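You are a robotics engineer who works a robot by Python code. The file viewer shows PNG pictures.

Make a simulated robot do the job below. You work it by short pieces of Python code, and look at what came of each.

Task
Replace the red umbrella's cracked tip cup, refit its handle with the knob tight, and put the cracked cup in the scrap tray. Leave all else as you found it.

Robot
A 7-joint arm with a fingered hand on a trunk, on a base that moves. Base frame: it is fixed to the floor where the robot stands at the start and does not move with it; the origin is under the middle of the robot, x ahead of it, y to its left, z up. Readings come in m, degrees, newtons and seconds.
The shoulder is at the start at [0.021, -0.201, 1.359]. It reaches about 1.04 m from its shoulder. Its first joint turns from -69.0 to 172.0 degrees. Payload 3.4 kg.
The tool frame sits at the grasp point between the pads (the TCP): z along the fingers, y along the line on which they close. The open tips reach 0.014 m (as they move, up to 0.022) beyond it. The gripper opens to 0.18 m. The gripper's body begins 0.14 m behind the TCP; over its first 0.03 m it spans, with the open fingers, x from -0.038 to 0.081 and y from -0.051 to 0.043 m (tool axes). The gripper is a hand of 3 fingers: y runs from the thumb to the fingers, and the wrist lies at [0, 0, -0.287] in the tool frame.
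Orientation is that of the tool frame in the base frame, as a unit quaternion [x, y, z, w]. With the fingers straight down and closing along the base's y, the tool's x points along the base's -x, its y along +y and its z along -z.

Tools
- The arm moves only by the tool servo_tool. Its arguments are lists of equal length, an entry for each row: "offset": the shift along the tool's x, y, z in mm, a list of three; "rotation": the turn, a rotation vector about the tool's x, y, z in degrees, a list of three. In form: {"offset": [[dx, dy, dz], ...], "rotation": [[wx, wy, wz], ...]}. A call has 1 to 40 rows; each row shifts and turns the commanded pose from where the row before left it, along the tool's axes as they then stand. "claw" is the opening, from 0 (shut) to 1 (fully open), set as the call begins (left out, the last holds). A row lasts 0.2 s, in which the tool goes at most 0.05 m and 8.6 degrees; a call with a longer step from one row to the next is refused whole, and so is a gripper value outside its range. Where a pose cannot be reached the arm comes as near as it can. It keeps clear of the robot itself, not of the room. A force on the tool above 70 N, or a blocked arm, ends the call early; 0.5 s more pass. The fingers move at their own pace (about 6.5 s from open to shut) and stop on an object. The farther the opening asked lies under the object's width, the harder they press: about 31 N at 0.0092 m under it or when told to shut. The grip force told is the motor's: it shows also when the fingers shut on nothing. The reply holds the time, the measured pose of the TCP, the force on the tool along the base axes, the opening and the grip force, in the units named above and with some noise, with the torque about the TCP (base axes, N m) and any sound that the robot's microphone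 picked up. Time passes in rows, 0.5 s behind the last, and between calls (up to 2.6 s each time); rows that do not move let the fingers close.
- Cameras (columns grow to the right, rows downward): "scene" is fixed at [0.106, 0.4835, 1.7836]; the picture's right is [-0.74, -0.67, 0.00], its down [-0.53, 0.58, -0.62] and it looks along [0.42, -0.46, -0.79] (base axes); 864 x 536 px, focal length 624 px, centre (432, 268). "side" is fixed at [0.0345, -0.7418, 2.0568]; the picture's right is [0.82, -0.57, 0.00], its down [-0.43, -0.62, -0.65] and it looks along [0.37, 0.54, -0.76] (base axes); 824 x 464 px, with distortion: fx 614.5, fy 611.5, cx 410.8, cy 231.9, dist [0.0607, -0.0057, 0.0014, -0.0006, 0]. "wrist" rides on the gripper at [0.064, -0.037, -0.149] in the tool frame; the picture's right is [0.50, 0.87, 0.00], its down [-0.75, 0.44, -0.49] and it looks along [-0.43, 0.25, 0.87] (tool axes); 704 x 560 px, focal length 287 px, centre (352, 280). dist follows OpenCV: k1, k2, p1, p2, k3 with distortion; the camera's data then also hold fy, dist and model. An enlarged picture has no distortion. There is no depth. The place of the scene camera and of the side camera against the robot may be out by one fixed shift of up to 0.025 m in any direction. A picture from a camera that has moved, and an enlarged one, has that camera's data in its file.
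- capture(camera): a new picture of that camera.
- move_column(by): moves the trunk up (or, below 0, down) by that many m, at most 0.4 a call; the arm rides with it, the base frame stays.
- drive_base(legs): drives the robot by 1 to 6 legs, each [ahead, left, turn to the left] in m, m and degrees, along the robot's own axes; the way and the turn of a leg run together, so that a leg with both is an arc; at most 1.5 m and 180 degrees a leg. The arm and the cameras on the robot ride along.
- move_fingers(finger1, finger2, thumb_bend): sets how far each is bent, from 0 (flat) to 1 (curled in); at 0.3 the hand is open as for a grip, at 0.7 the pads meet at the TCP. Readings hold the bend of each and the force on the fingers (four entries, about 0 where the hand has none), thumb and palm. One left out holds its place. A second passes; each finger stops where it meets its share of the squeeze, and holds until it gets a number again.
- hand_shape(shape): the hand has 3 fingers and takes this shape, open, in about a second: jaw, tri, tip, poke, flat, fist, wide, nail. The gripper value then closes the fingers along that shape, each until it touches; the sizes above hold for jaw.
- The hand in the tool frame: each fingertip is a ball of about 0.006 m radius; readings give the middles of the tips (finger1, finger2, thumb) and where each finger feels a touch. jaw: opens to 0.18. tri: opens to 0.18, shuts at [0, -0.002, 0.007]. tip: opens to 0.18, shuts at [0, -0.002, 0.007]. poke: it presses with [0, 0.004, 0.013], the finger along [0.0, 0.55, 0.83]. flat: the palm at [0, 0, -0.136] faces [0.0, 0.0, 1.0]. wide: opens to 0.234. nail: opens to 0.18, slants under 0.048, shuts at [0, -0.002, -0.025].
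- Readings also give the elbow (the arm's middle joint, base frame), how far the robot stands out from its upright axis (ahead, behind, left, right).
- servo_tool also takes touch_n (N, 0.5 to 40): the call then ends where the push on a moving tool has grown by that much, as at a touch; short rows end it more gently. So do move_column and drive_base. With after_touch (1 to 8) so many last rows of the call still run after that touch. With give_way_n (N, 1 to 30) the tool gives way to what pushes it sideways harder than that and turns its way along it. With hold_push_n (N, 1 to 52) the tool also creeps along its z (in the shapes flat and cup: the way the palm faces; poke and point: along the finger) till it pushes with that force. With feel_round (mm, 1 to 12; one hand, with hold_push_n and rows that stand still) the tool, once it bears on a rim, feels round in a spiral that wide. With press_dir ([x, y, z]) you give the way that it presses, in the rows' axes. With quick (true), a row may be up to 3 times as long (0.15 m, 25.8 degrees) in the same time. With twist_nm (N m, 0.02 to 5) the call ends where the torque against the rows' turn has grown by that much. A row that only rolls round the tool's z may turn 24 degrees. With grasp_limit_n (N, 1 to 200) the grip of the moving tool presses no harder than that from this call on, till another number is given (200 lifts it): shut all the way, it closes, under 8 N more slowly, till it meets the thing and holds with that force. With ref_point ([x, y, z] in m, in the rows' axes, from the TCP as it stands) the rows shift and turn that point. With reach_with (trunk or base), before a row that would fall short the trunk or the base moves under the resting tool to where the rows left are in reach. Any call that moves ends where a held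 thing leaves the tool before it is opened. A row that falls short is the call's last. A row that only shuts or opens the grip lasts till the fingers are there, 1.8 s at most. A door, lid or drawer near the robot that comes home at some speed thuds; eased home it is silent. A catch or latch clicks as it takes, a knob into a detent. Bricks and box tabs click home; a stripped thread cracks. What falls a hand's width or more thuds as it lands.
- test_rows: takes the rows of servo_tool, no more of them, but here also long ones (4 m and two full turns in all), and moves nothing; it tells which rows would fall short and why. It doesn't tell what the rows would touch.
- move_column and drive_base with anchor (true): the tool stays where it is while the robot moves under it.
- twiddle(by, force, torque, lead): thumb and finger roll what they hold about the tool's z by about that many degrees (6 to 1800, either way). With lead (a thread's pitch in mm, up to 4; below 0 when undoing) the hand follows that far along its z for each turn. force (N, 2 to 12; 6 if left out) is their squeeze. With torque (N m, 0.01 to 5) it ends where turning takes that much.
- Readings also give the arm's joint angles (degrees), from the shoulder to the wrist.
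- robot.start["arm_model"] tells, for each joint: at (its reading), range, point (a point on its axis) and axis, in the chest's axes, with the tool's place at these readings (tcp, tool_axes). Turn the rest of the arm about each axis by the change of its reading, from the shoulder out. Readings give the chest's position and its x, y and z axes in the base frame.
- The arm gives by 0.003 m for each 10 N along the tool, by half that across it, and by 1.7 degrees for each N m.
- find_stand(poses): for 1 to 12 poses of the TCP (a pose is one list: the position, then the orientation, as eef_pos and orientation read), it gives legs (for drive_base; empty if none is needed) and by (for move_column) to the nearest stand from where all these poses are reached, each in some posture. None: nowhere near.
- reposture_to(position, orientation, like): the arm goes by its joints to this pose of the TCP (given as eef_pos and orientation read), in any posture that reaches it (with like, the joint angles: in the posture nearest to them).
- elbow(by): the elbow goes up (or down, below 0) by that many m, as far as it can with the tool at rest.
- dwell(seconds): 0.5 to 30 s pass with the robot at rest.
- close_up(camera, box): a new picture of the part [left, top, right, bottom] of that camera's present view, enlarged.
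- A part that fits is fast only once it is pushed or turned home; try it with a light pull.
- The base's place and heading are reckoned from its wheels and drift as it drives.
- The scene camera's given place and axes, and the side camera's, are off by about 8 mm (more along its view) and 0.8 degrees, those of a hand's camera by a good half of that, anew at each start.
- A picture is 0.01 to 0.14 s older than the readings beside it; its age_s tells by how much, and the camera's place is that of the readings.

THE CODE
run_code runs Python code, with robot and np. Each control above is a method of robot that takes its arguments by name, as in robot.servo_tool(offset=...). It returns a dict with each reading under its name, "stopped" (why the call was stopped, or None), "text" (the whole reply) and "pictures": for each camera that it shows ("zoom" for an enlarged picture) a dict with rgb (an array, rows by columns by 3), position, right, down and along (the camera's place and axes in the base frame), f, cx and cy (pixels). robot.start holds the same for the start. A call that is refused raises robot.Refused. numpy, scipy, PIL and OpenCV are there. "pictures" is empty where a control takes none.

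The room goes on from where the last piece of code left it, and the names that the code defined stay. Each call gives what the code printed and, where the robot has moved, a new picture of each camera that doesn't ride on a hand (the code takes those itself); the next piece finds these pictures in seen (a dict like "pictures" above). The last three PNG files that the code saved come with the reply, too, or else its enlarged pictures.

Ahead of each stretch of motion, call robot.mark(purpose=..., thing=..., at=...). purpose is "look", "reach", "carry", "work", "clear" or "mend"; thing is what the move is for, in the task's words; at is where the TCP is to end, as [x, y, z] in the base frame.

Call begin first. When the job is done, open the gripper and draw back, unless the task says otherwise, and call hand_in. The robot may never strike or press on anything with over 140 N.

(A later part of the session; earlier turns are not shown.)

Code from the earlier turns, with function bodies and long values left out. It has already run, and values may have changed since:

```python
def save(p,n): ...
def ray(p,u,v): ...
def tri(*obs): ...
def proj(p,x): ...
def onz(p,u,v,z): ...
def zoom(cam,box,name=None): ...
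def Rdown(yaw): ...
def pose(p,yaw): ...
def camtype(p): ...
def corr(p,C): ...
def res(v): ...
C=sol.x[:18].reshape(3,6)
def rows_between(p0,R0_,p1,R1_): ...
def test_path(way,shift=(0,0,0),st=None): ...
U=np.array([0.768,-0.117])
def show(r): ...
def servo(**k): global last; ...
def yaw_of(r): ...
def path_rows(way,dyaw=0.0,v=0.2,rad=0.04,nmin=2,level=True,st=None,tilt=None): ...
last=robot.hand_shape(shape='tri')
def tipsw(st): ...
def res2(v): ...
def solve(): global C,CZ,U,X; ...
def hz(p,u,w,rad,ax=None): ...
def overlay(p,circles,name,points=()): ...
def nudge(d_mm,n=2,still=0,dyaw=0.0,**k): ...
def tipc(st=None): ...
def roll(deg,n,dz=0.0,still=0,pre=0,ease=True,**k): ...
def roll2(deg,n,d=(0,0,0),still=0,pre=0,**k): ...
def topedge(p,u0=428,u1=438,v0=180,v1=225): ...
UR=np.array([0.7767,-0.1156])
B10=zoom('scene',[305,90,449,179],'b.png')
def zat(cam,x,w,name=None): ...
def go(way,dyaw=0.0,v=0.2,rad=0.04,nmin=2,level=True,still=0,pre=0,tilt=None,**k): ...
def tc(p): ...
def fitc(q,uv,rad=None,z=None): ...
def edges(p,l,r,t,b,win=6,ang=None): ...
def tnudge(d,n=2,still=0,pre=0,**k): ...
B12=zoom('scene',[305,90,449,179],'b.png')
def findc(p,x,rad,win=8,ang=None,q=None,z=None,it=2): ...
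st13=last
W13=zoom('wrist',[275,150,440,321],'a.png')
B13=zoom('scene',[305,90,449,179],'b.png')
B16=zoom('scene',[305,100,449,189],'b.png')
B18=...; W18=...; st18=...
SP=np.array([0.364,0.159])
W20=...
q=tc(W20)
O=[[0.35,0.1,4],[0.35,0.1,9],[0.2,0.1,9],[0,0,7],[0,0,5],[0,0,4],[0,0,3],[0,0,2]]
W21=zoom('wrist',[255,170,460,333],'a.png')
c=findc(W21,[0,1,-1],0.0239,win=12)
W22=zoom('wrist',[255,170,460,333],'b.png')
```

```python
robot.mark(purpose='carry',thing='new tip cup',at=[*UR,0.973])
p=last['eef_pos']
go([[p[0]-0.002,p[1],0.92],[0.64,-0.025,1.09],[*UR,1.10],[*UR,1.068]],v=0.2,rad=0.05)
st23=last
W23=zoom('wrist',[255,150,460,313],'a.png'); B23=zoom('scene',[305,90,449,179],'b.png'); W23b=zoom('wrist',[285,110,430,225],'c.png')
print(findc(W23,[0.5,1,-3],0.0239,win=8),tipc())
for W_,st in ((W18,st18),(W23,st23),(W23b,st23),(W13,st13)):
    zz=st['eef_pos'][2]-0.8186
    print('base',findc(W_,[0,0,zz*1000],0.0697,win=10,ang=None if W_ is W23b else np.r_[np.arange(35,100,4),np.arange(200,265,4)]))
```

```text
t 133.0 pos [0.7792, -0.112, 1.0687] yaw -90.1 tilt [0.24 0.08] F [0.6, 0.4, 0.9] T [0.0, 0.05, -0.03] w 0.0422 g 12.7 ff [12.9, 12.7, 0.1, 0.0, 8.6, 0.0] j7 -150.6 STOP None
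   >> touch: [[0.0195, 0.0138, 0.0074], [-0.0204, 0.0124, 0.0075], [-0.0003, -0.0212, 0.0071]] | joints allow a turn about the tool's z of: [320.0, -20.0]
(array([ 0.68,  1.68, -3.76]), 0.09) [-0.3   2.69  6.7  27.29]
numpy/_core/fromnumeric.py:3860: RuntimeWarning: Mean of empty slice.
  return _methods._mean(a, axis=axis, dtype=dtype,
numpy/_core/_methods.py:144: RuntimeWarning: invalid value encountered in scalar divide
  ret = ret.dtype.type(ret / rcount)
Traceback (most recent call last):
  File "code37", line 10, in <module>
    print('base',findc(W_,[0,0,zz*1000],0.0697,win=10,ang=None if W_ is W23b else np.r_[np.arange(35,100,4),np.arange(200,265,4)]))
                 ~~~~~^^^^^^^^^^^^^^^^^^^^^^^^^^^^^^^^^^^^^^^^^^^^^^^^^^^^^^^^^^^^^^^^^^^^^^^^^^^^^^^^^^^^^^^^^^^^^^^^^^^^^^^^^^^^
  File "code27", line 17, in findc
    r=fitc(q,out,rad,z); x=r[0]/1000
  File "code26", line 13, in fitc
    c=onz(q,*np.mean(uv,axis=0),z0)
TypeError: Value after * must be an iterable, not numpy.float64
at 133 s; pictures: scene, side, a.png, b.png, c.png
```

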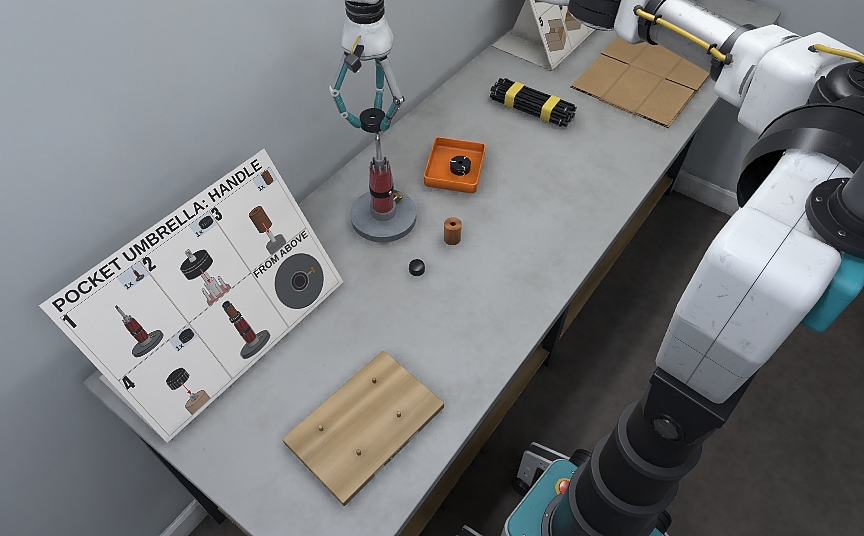

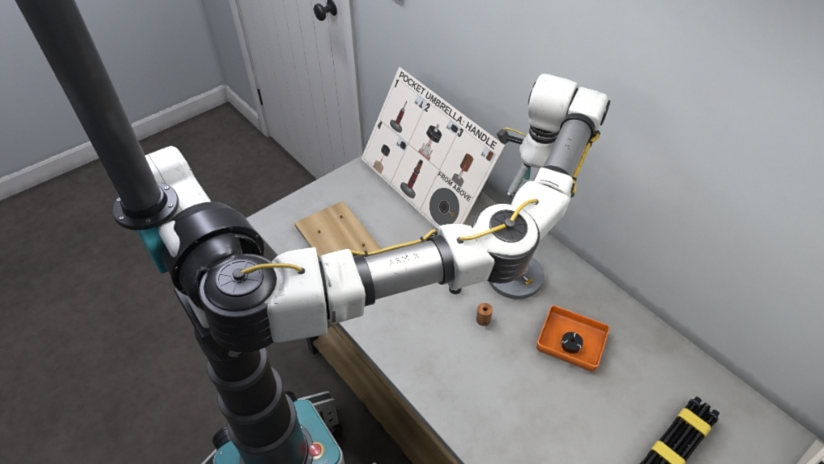

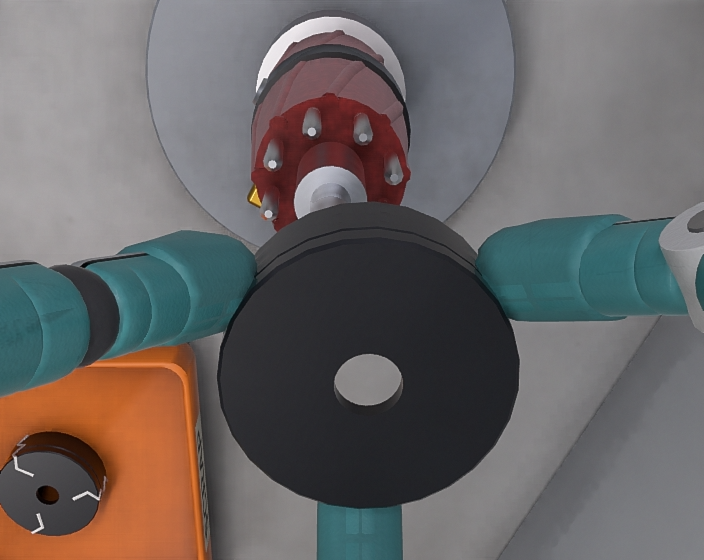

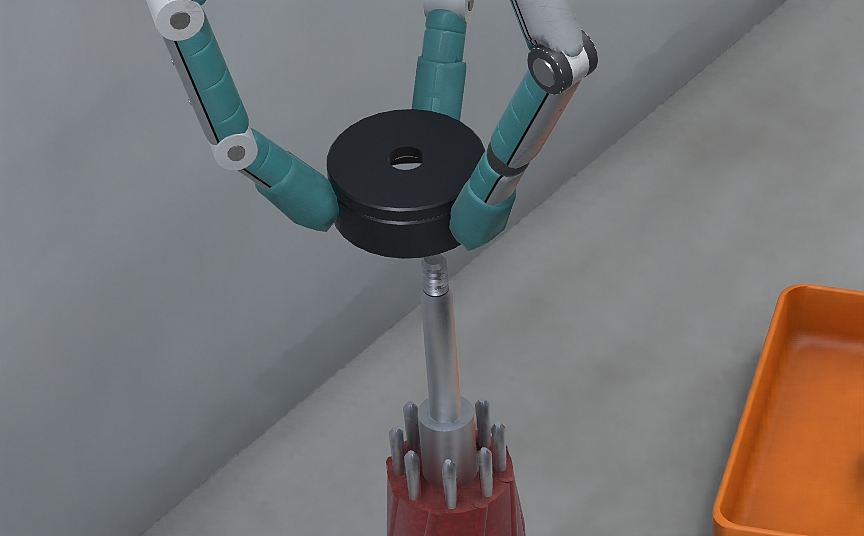

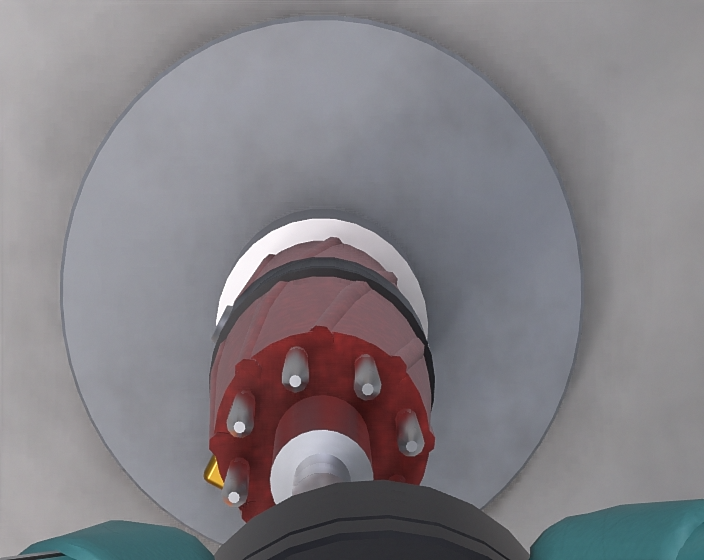

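```python
zt=hz(B23,448,461,0.0165); print('rib tip z',zt)
for W_,st,uv in ((W18,st18,[(283,213),(288,163),(329,130),(380,136),(411,178)]),(W23,st23,[(268,214),(272,164),(312,131),(363,137),(394,178)]),(W23b,st23,[(233.5,497.5),(239.5,427),(295,381),(368,389),(411,447)])):
    print(fitc(tc(W_),uv,z=st['eef_pos'][2]-0.970), fitc(tc(W_),uv,rad=0.0165))
qs=corr(B23,C)
def zaxis(p,u,v):
    o,d=ray(corr(p,C),u,v); t=(U-o[:2])@d[:2]/(d[:2]@d[:2]); return o+t*d
print('stud top',zaxis(B10,433.5,258.5),U)
print('old',onz(qs,422.5,173,1.0674),'new',onz(qs,406,158,1.0724))
print(findc(B18,[775.2,-113.7,1067.4],0.0239,q=corr(B18,C),win=6),findc(B23,[779,-110.5,1072.4],0.0239,q=qs,win=6))
print(findc(B13,[775.2,-113.7,1095],0.018,q=corr(B13,C),win=6),findc(B12,[775.2,-113.7,1025.5],0.018,q=corr(B12,C),win=6),findc(B10,[775.2,-113.7,1024],0.018,q=corr(B10,C),win=6))
```

```text
rib tip z 0.9650185076133111
(array([ 1.25, -1.36, 16.15]), 0.03) (array([-0.01, -0.57, 99.28]), 0.03)
(array([-1.92, -4.1 , 16.29]), 0.02) (array([ -2.69,  -3.67, 101.8 ]), 0.02)
(array([-1.96, -4.06, 16.24]), 0.05) (array([ -2.94,  -3.51, 102.63]), 0.05)
stud top [ 0.7753 -0.1137  1.034 ] [ 0.7752 -0.1137]
old [ 0.7758 -0.1124  1.0674] new [ 0.7797 -0.1098  1.0724]
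(array([ 778.06, -114.65, 1064.43]), 0.36) (array([ 780.39, -110.24, 1071.35]), 0.29)
(array([ 874.33, -203.33,  991.65]), 0.58) (array([ 780.88, -118.24, 1019.02]), 0.22) (array([ 776.82, -114.91, 1021.9 ]), 0.17)
at 133 s; pictures: none, as the robot has not moved
```

```python
O=[[-1.2,-1.6,2],[-1.4,-1.9,5],[-0.8,-1.1,6],[0,0,6],[0,0,6],[0,0,4],[0,0,2.5]]
servo(offset=O,rotation=[[0,0,0]]*len(O),touch_n=3)
W24=zoom('wrist',[275,190,440,321],'a.png'); B24=zoom('scene',[305,90,449,179],'b.png')
print(findc(W24,[0.5,1,-3],0.0239,win=8),tipc())
```

```text
t 135.2 pos [0.775, -0.1159, 1.0381] yaw -90.1 tilt [0.24 0.08] F [0.1, -0.3, -0.3] T [-0.02, 0.04, -0.01] w 0.0422 g 12.1 ff [13.4, 13.1, 0.0, 0.1, 8.6, 0.0] j7 -150.0 STOP None
   >> touch: [[0.0198, 0.0138, 0.0072], [-0.0204, 0.0136, 0.0068], [0.0002, -0.0218, 0.0073]] | joints allow a turn about the tool's z of: [320.0, -20.0]
(array([ 1.5 ,  1.19, -5.08]), 0.15) [-0.3   2.69  6.7  27.29]
at 135 s; pictures: scene, side, a.png, b.png
```

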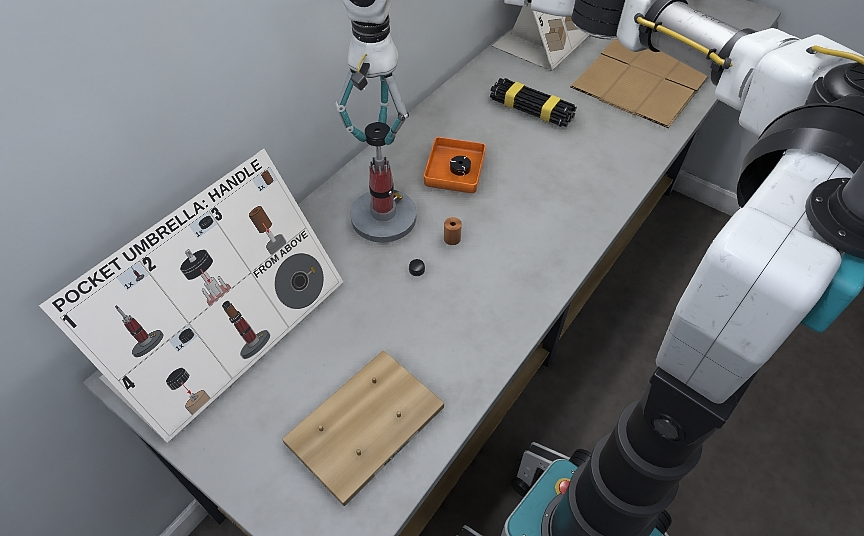

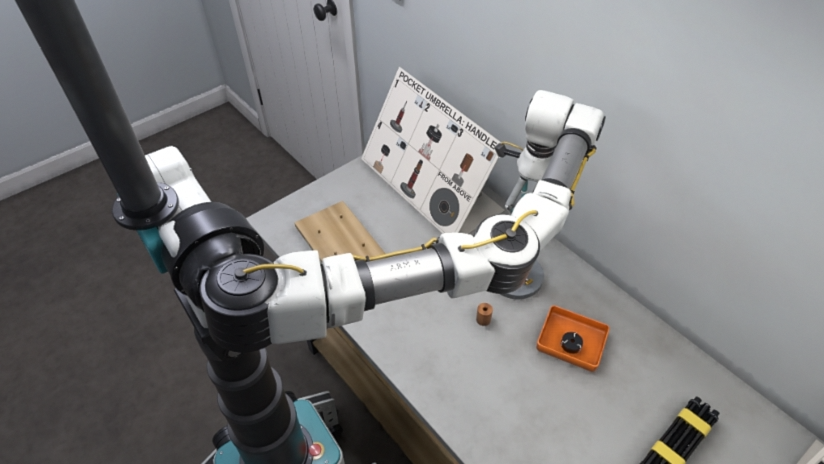

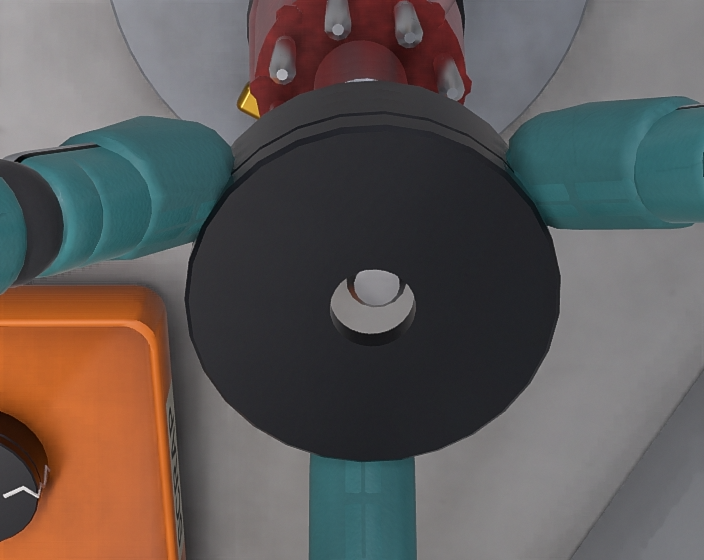

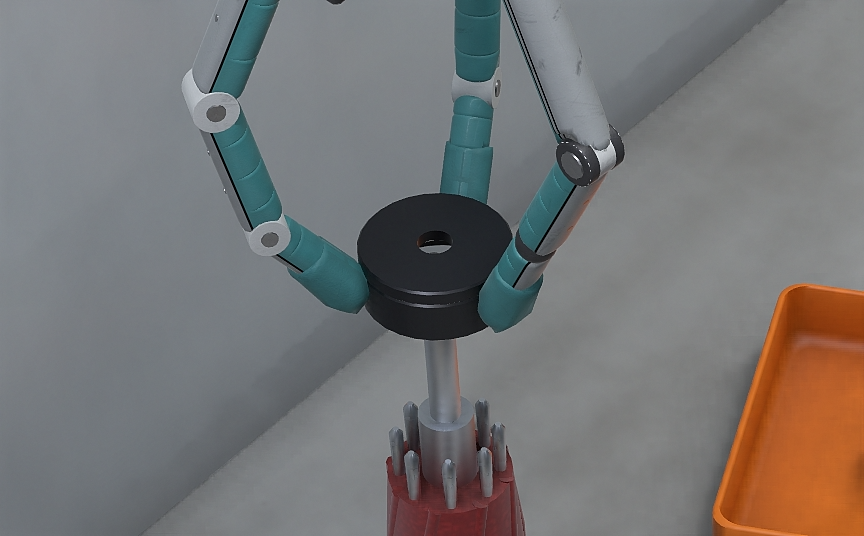

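```python
q=tc(W24); hole=onz(q,373,308,-0.0035)*1000; stud=onz(q,376.5,285,0.0037)*1000; d=stud-hole; print(hole,stud,d)
d=np.clip(d[:2],-1.2,1.2)
O=[[d[0],d[1],1.5]]+[[0,0,3]]*8+[[0,0,5]]*6+[[0,0,2]]*3+[[0,0,1]]*8
servo(offset=O,rotation=[[0,0,0]]*len(O),touch_n=4)
W25=zoom('wrist',[255,170,460,333],'a.png'); B25=zoom('scene',[305,100,449,189],'b.png')
print(findc(W25,[0.5,1,-3],0.0239,win=8),tipc())
```

```text
[ 0.3514  2.1194 -3.5   ] [0.5313 2.8088 3.7   ] [0.1799 0.6894 7.2   ]
t 140.7 pos [0.7744, -0.1157, 0.9726] yaw -90.2 tilt [ 0.32 -0.  ] F [-0.9, -0.2, 1.0] T [-0.01, -0.01, 0.0] w 0.0423 g 12.1 ff [13.4, 13.0, 0.0, 0.0, 8.5, 0.0] j7 -151.4 STOP stopped in row 25: the force on the tool changed by as much as was asked; the commanded pose now lies on the row's line, as far along as the tool got
   >> touch: [[0.0199, 0.0144, 0.007], [-0.0195, 0.0147, 0.0071], [-0.0004, -0.0214, 0.0071]] | joints allow a turn about the tool's z of: [320.0, -20.0] | stopped in row 25: the force on the tool changed by as much as was asked; the commanded pose now lies on the row's line, as far along as the tool got
(array([ 0.85,  1.58, -4.3 ]), 0.18) [-0.29  2.4   7.17 27.42]
at 141 s; pictures: scene, side, a.png, b.png
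```

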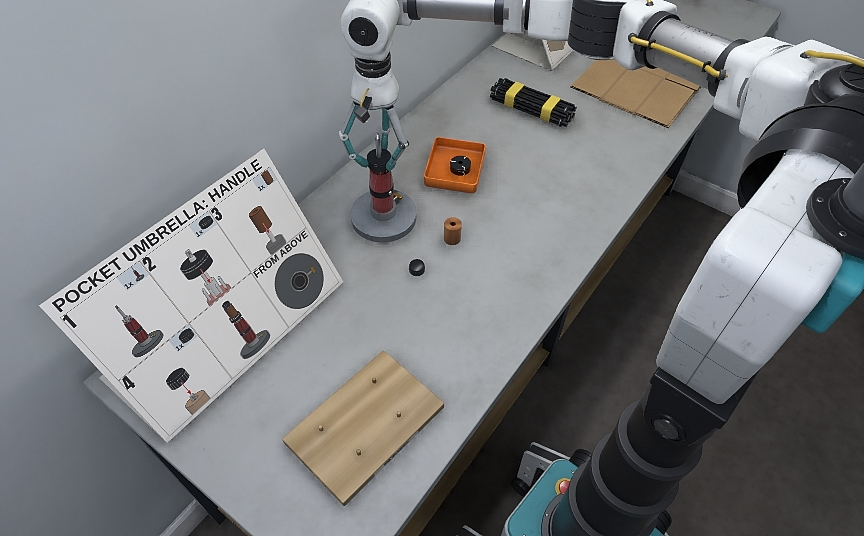

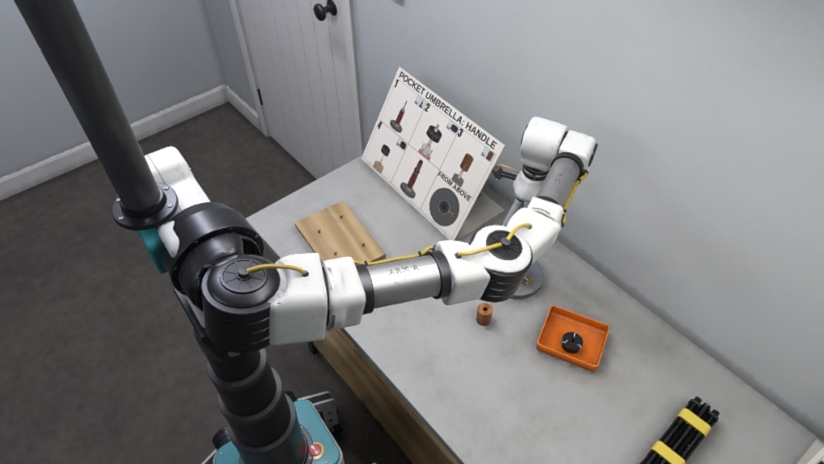

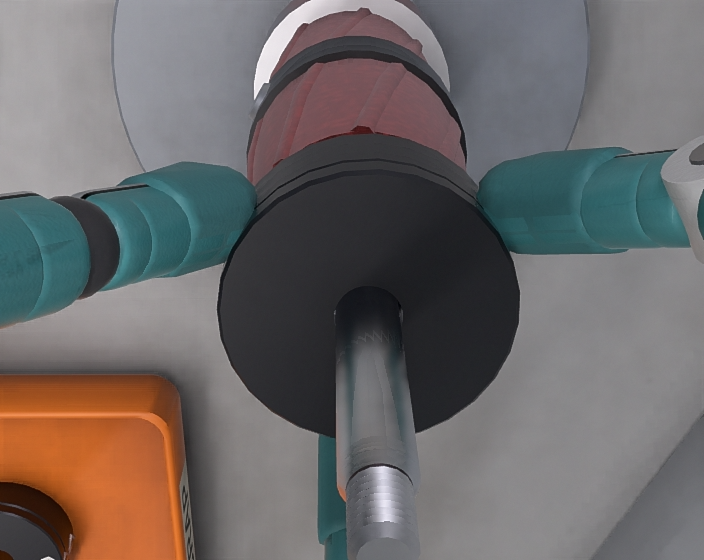

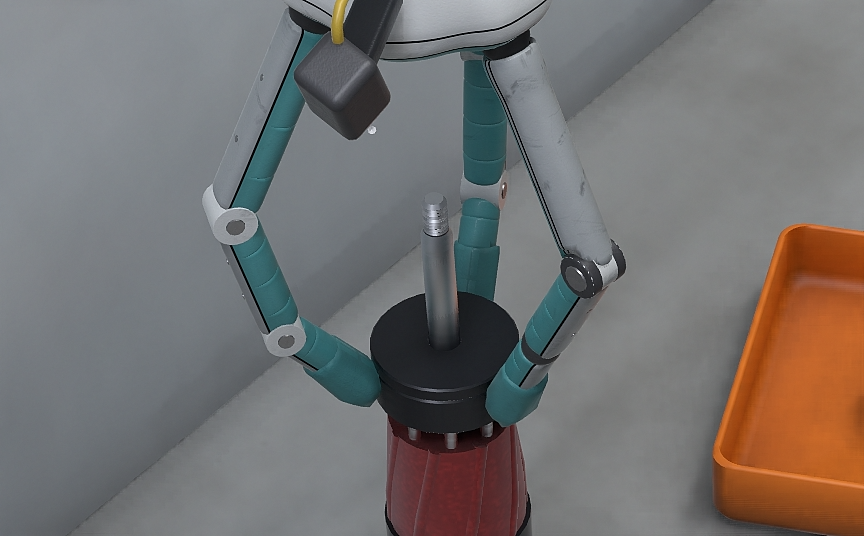

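```python
robot.mark(purpose='clear',thing='new tip cup',at=[0.7744,-0.1157,0.9726])
servo(offset=[[0,0,0]],rotation=[[0,0,0]],claw=0.058/0.18)
B26=zoom('scene',[305,100,449,189],'c.png')
print('cup far edge old/new',topedge(B16,405,412,285,310),topedge(B26,405,412,285,310))
HP2=np.array([0.6293,-0.1687])
robot.mark(purpose='reach',thing='handle',at=[*HP2,0.829])
p=last['eef_pos']
go([[p[0],p[1],1.10],[*HP2,1.08],[*HP2,0.829]],v=0.2,rad=0.045)
W27=zoom('wrist',[275,190,440,321],'a.png'); c=findc(W27,[0,0,-20],0.018,win=22); print(c,tipc())
```

```text
t 141.9 pos [0.7751, -0.1149, 0.9717] yaw -90.2 tilt [ 0.32 -0.  ] F [-0.2, 0.5, 0.7] T [0.0, -0.01, -0.02] w 0.0594 g 0.1 ff [0.1, 0.0, 0.1, 0.0, 0.0, 0.0] j7 -151.4 STOP None
   >> mean force: [-0.57, 0.06, 0.89] | joints allow a turn about the tool's z of: [320.0, -20.0]
cup far edge old/new 298.32927927927926 298.06756756756755
t 146.3 pos [0.6289, -0.1686, 0.8297] yaw -90.0 tilt [-0.24  0.08] F [0.0, 0.5, 0.1] T [-0.05, -0.03, -0.02] w 0.0595 g 0.1 ff [0.0, 0.1, 0.0, 0.1, 0.0, 0.0] j7 -137.6 STOP None
   >> joints allow a turn about the tool's z of: [320.0, -30.0]
(array([  1.41,   1.  , -18.66]), 0.07) [ 0.95 -0.08  6.93 35.12]
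at 146 s; pictures: scene, side, c.png, a.png
```

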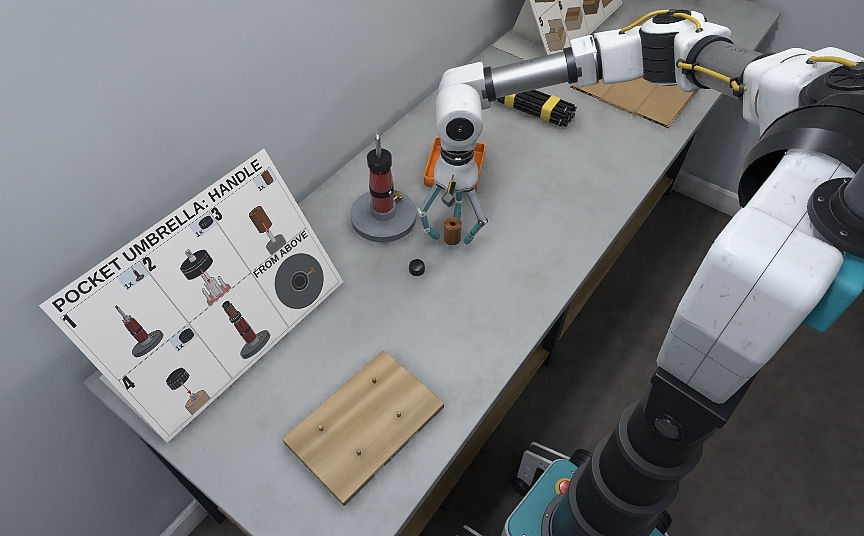

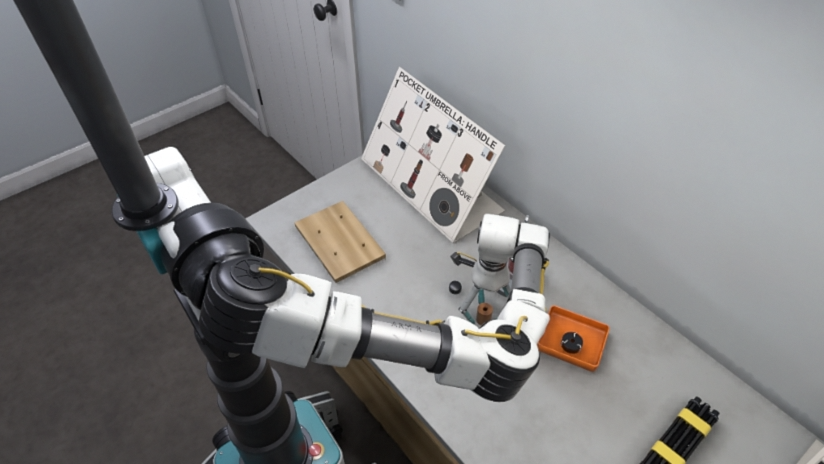

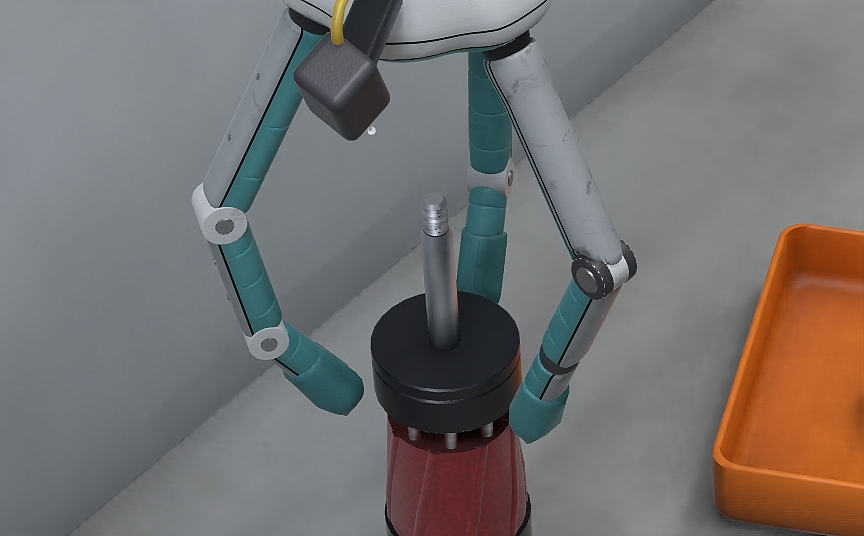

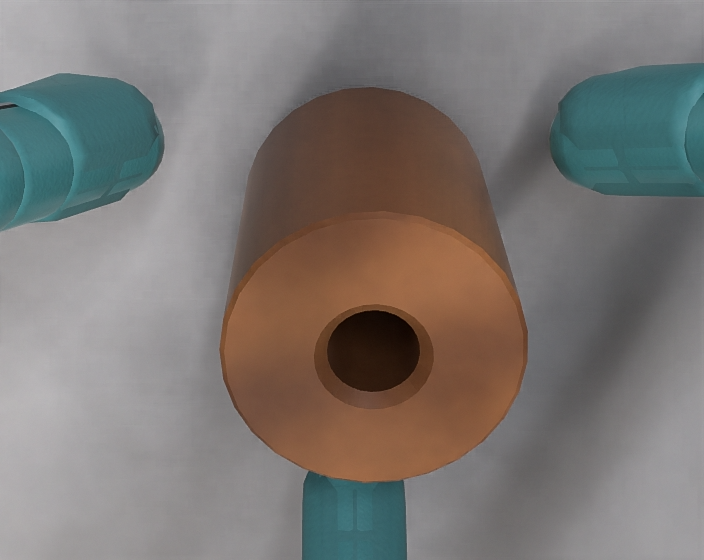

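```python
tnudge([1.0,1.2,0.5],n=2,still=6,claw=0.031/0.18)
W28=zoom('wrist',[275,190,440,321],'c.png'); print(findc(W28,[0.4,-0.2,-20],0.018,win=10),tipc())
if min(last['finger forces'][i] for i in (0,1,4))>5:
    robot.mark(purpose='carry',thing='handle',at=[*UR,1.004])
    p=last['eef_pos']
    go([[p[0],p[1],1.07],[0.7762,-0.1150,1.11],[0.7762,-0.1150,1.074]],v=0.2,rad=0.05)
    st29=last
    W29=zoom('wrist',[275,150,440,321],'a.png'); B29=zoom('scene',[305,90,449,179],'b.png')
    print(findc(W29,[0.3,-0.4,-20.4],0.018), 'cup',findc(W29,[0,0,97],0.0239,win=12,ang=np.arange(-30-110,-30+110,6)))
```

```text
t 149.5 pos [0.6296, -0.169, 0.8302] yaw -90.0 tilt [-0.24  0.08] F [-0.2, 1.0, 0.2] T [0.02, -0.03, 0.0] w 0.0333 g 8.3 ff [7.9, 8.1, 0.1, 0.0, 5.9, 0.1] j7 -137.7 STOP None
   >> mean force: [-0.2, 0.06, 0.49] | touch: [[0.0161, 0.0108, 0.0056], [-0.0148, 0.0091, 0.0072], [-0.0004, -0.0158, 0.0062]] | joints allow a turn about the tool's z of: [320.0, -30.0]
(array([  1.22,   0.36, -19.58]), 0.06) [ 0.5   1.51  6.27 21.02]
t 153.3 pos [0.7759, -0.1149, 1.0748] yaw -90.0 tilt [-0.41  0.08] F [0.0, -0.9, 0.5] T [-0.01, -0.03, 0.01] w 0.033 g 7.0 ff [6.6, 6.6, 0.0, 0.0, 3.6, 0.1] j7 -150.8 STOP None
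   >> touch: [[0.0151, 0.0101, 0.0053], [-0.0151, 0.0085, 0.0077], [0.0001, -0.016, 0.007]] | joints allow a turn about the tool's z of: [320.0, -20.0]
Traceback (most recent call last):
  File "code42", line 10, in <module>
    print(findc(W29,[0.3,-0.4,-20.4],0.018), 'cup',findc(W29,[0,0,97],0.0239,win=12,ang=np.arange(-30-110,-30+110,6)))
                                                   ~~~~~^^^^^^^^^^^^^^^^^^^^^^^^^^^^^^^^^^^^^^^^^^^^^^^^^^^^^^^^^^^^^
  File "code27", line 17, in findc
    r=fitc(q,out,rad,z); x=r[0]/1000
  File "code26", line 13, in fitc
    c=onz(q,*np.mean(uv,axis=0),z0)
TypeError: Value after * must be an iterable, not numpy.float64
at 153 s; pictures: scene, side, c.png, a.png, b.png
```

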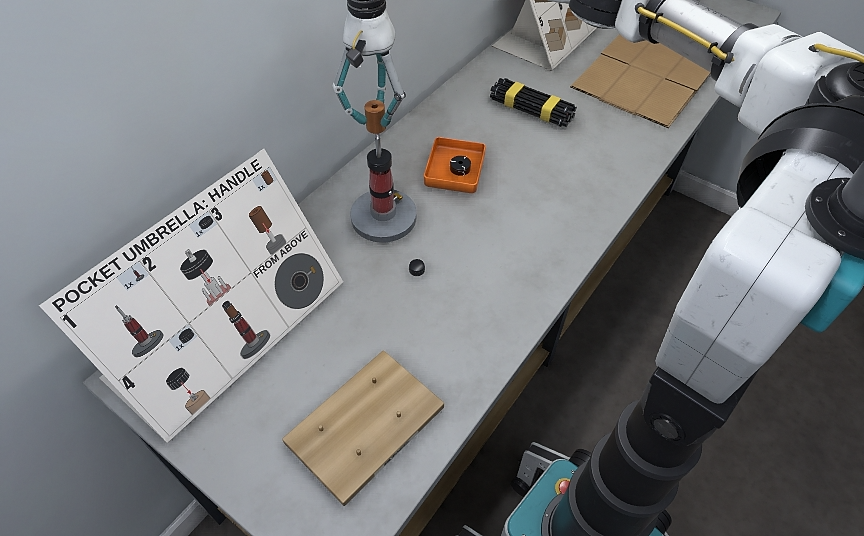

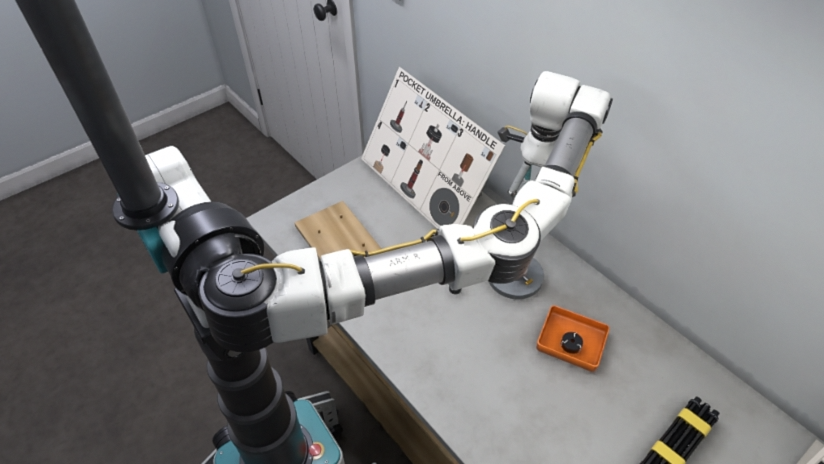

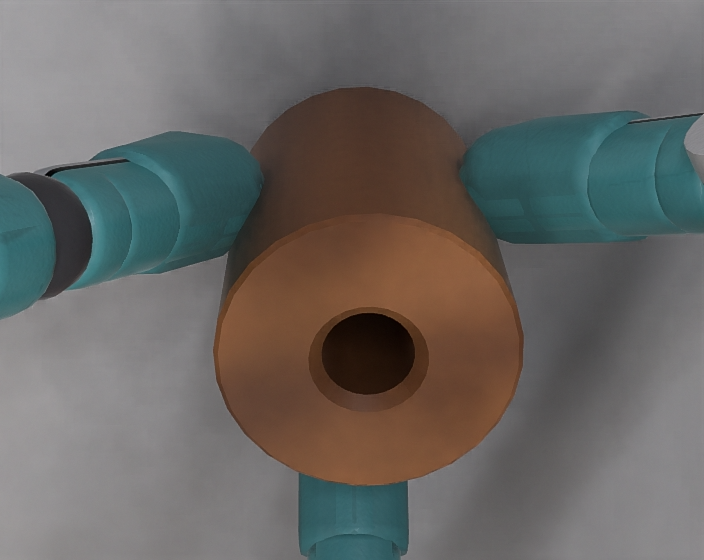

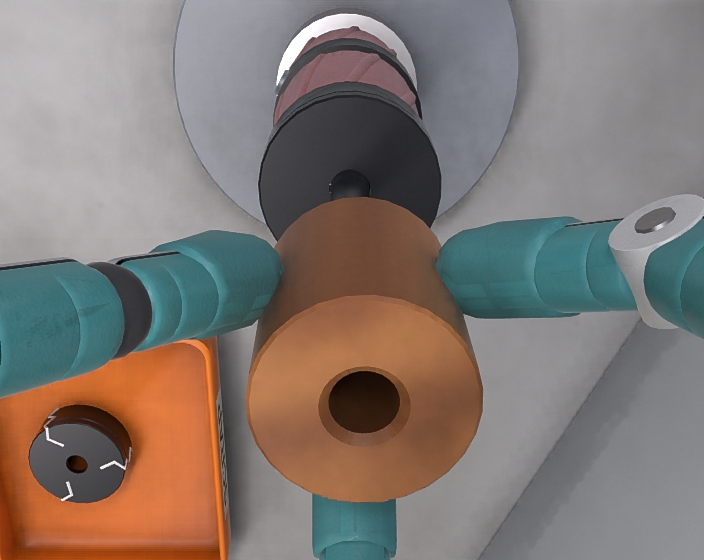

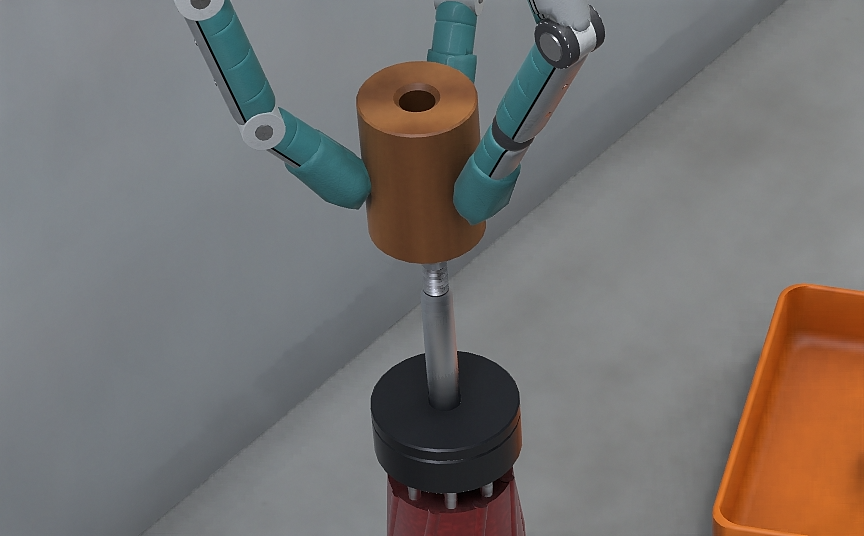

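```python
O=[[-0.6,-0.6,2],[-0.5,-0.5,3],[0,0,3],[0,0,3]]+[[0,0,2.5]]*8+[[0,0,4.5]]*7+[[0,0,2]]*2+[[0,0,1]]*9
servo(offset=O,rotation=[[0,0,0]]*len(O),touch_n=4)
W30=zoom('wrist',[275,190,440,321],'a.png'); B30=zoom('scene',[305,90,449,179],'b.png')
print(findc(W30,[0.5,0,-20],0.018,win=10),tipc())
```

```text
t 159.4 pos [0.7753, -0.1162, 1.0037] yaw -90.0 tilt [-0.24  0.08] F [0.4, 0.2, 2.2] T [-0.05, -0.01, -0.03] w 0.0331 g 7.2 ff [6.8, 7.4, 0.0, 0.0, 3.7, 0.0] j7 -151.3 STOP stopped in row 28: the force on the tool changed by as much as was asked; the commanded pose now lies on the row's line, as far along as the tool got
   >> touch: [[0.0146, 0.0096, 0.0059], [-0.0152, 0.0091, 0.0065], [0.0002, -0.0164, 0.0068]] | joints allow a turn about the tool's z of: [320.0, -20.0] | stopped in row 28: the force on the tool changed by as much as was asked; the commanded pose now lies on the row's line, as far along as the tool got
(array([  1.16,   0.34, -20.15]), 0.07) [-0.25  1.7   6.27 21.6 ]
at 159 s; pictures: scene, side, a.png, b.png
```

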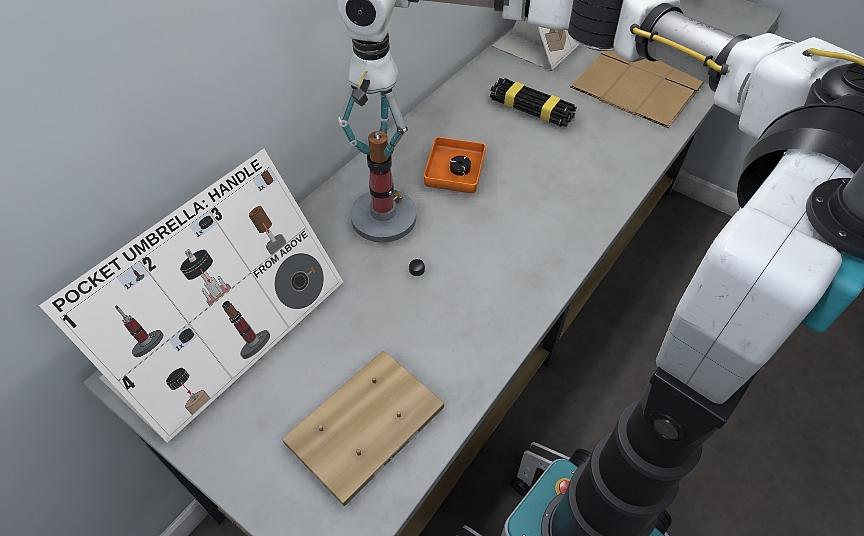

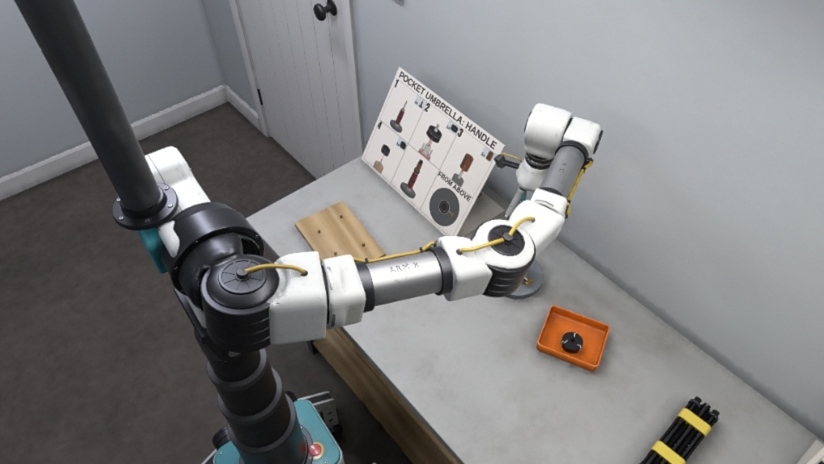

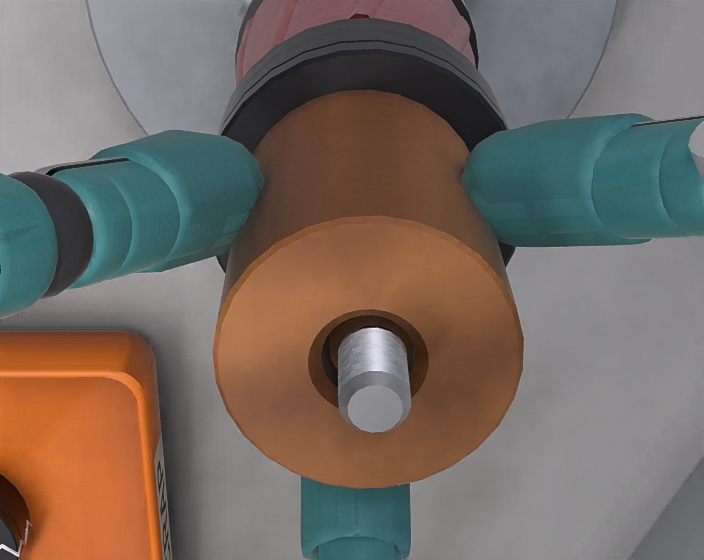

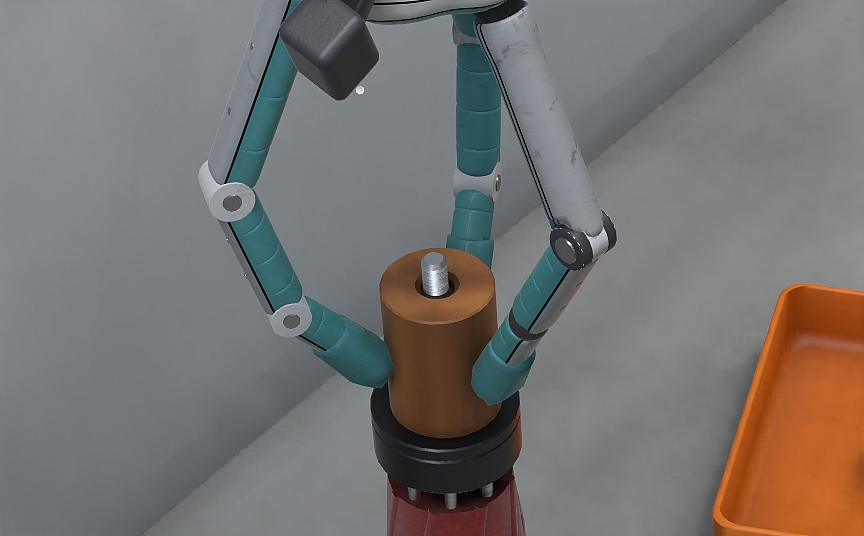

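```python
robot.mark(purpose='clear',thing='handle',at=[0.7753,-0.1162,1.0037])
servo(offset=[[0,0,0]],rotation=[[0,0,0]],claw=0.050/0.18)
KP2=np.array([0.6293,-0.0583])
robot.mark(purpose='reach',thing='knob',at=[*KP2,0.817])
p=last['eef_pos']
go([[p[0],p[1],1.10],[*KP2,1.08],[*KP2,0.822]],v=0.2,rad=0.045)
W31=zoom('wrist',[275,190,440,321],'a.png'); B31=zoom('scene',[305,90,449,179],'b.png'); print(tipc())
try: c=findc(W31,[0,0,4.3],0.0151,win=16); print(c)
except Exception as e: print(e)
```

```text
t 160.8 pos [0.7759, -0.1156, 1.0034] yaw -90.0 tilt [-0.24  0.08] F [0.4, 0.8, -0.2] T [-0.03, 0.0, 0.0] w 0.0498 g 0.1 ff [0.0, 0.0, 0.0, 0.1, 0.1, 0.1] j7 -151.2 STOP None
   >> mean force: [-0.03, -0.09, 0.75] | joints allow a turn about the tool's z of: [320.0, -20.0]
t 165.1 pos [0.6281, -0.0583, 0.822] yaw -90.2 tilt [ 0.16 -0.32] F [-0.1, -0.3, 0.7] T [0.04, -0.04, 0.0] w 0.051 g 0.1 ff [0.0, 0.0, 0.0, 0.0, 0.0, 0.0] j7 -128.7 STOP None
   >> joints allow a turn about the tool's z of: [330.0, -40.0]
[-0.05 -0.    7.07 30.9 ]
(array([ 1.22, -0.03,  4.54]), 0.06)
at 165 s; pictures: scene, side, a.png, b.png
```

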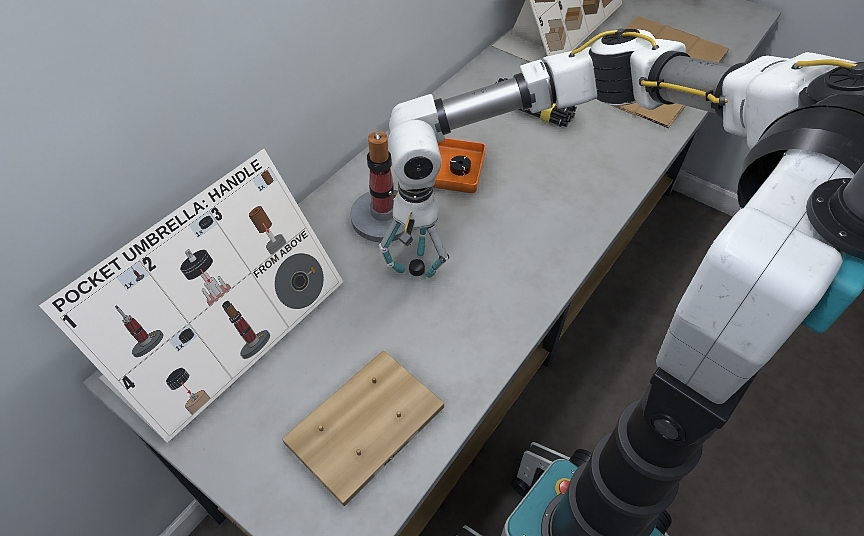

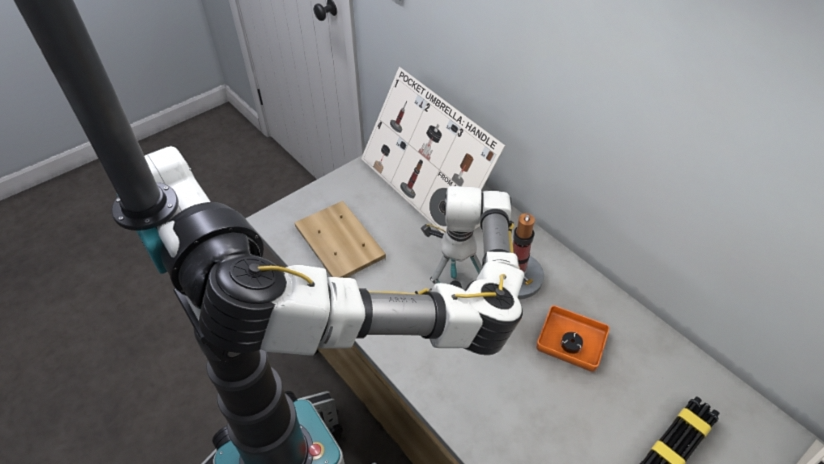

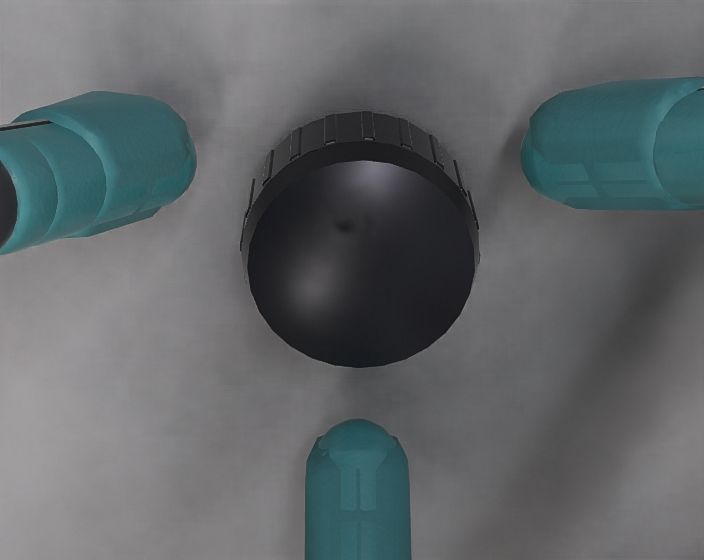

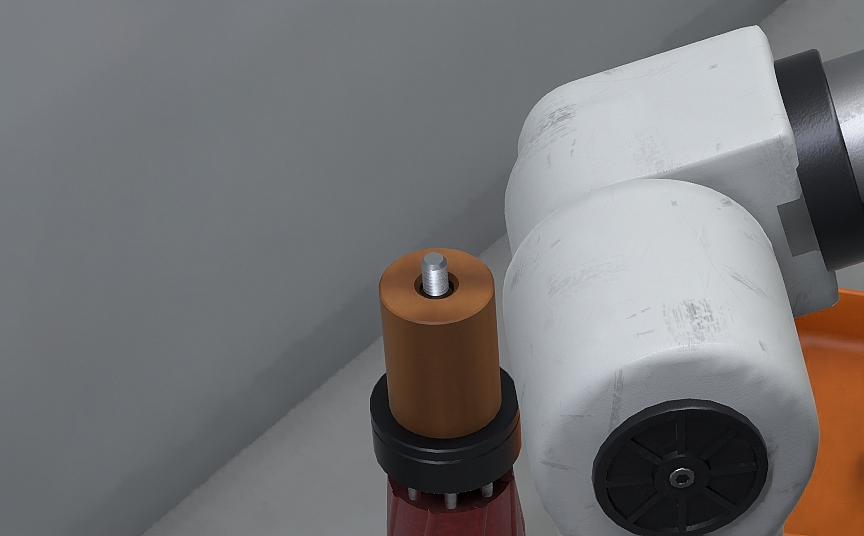

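```python
tnudge([1.0,0.4,5.4],n=3,still=4,claw=0.026/0.18)
W32=zoom('wrist',[275,190,440,321],'c.png'); print(findc(W32,[0.3,-0.4,-1.3],0.0151,win=8),tipc())
if min(last['finger forces'][i] for i in (0,1,4))>4:
    robot.mark(purpose='carry',thing='knob',at=[*UR,1.045])
    p=last['eef_pos']
    go([[p[0],p[1],1.06],[0.7762,-0.1152,1.095],[0.7762,-0.1152,1.056]],dyaw=5,v=0.2,rad=0.05)
    st33=last
    W33=zoom('wrist',[275,170,440,301],'a.png'); B33=zoom('scene',[305,90,449,179],'b.png')
    print(findc(W33,[0.3,-0.4,-1.3],0.0151,win=8),tipc())
```

```text
t 166.7 pos [0.6294, -0.0584, 0.8178] yaw -90.2 tilt [ 0.24 -0.24] F [0.4, -1.9, 0.9] T [0.02, -0.01, -0.05] w 0.0313 g 18.4 ff [17.7, 16.6, 0.0, 0.1, 18.2, 0.0] j7 -128.9 STOP None
   >> mean force: [-0.25, -0.1, 1.71] | touch: [[0.0133, 0.0084, 0.0058], [-0.0135, 0.0077, 0.0048], [-0.0003, -0.0163, 0.005]] | joints allow a turn about the tool's z of: [330.0, -40.0]
(array([ 0.31, -0.57, -0.48]), 0.11) [-0.1  -0.03  5.63 19.07]
t 170.4 pos [0.778, -0.1161, 1.0566] yaw -85.1 tilt [0.16 0.01] F [-0.4, -0.1, 1.0] T [0.04, -0.04, 0.0] w 0.0313 g 17.6 ff [18.0, 15.7, 0.1, 0.1, 18.2, 0.1] j7 -155.7 STOP None
   >> touch: [[0.0141, 0.0067, 0.0067], [-0.0135, 0.0085, 0.0056], [0.0011, -0.0161, 0.0055]] | joints allow a turn about the tool's z of: [330.0, -10.0]
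(array([ 0.77, -0.95, -0.52]), 0.1) [-0.54 -0.48  5.5  18.93]
at 170 s; pictures: scene, side, c.png, a.png, b.png
```

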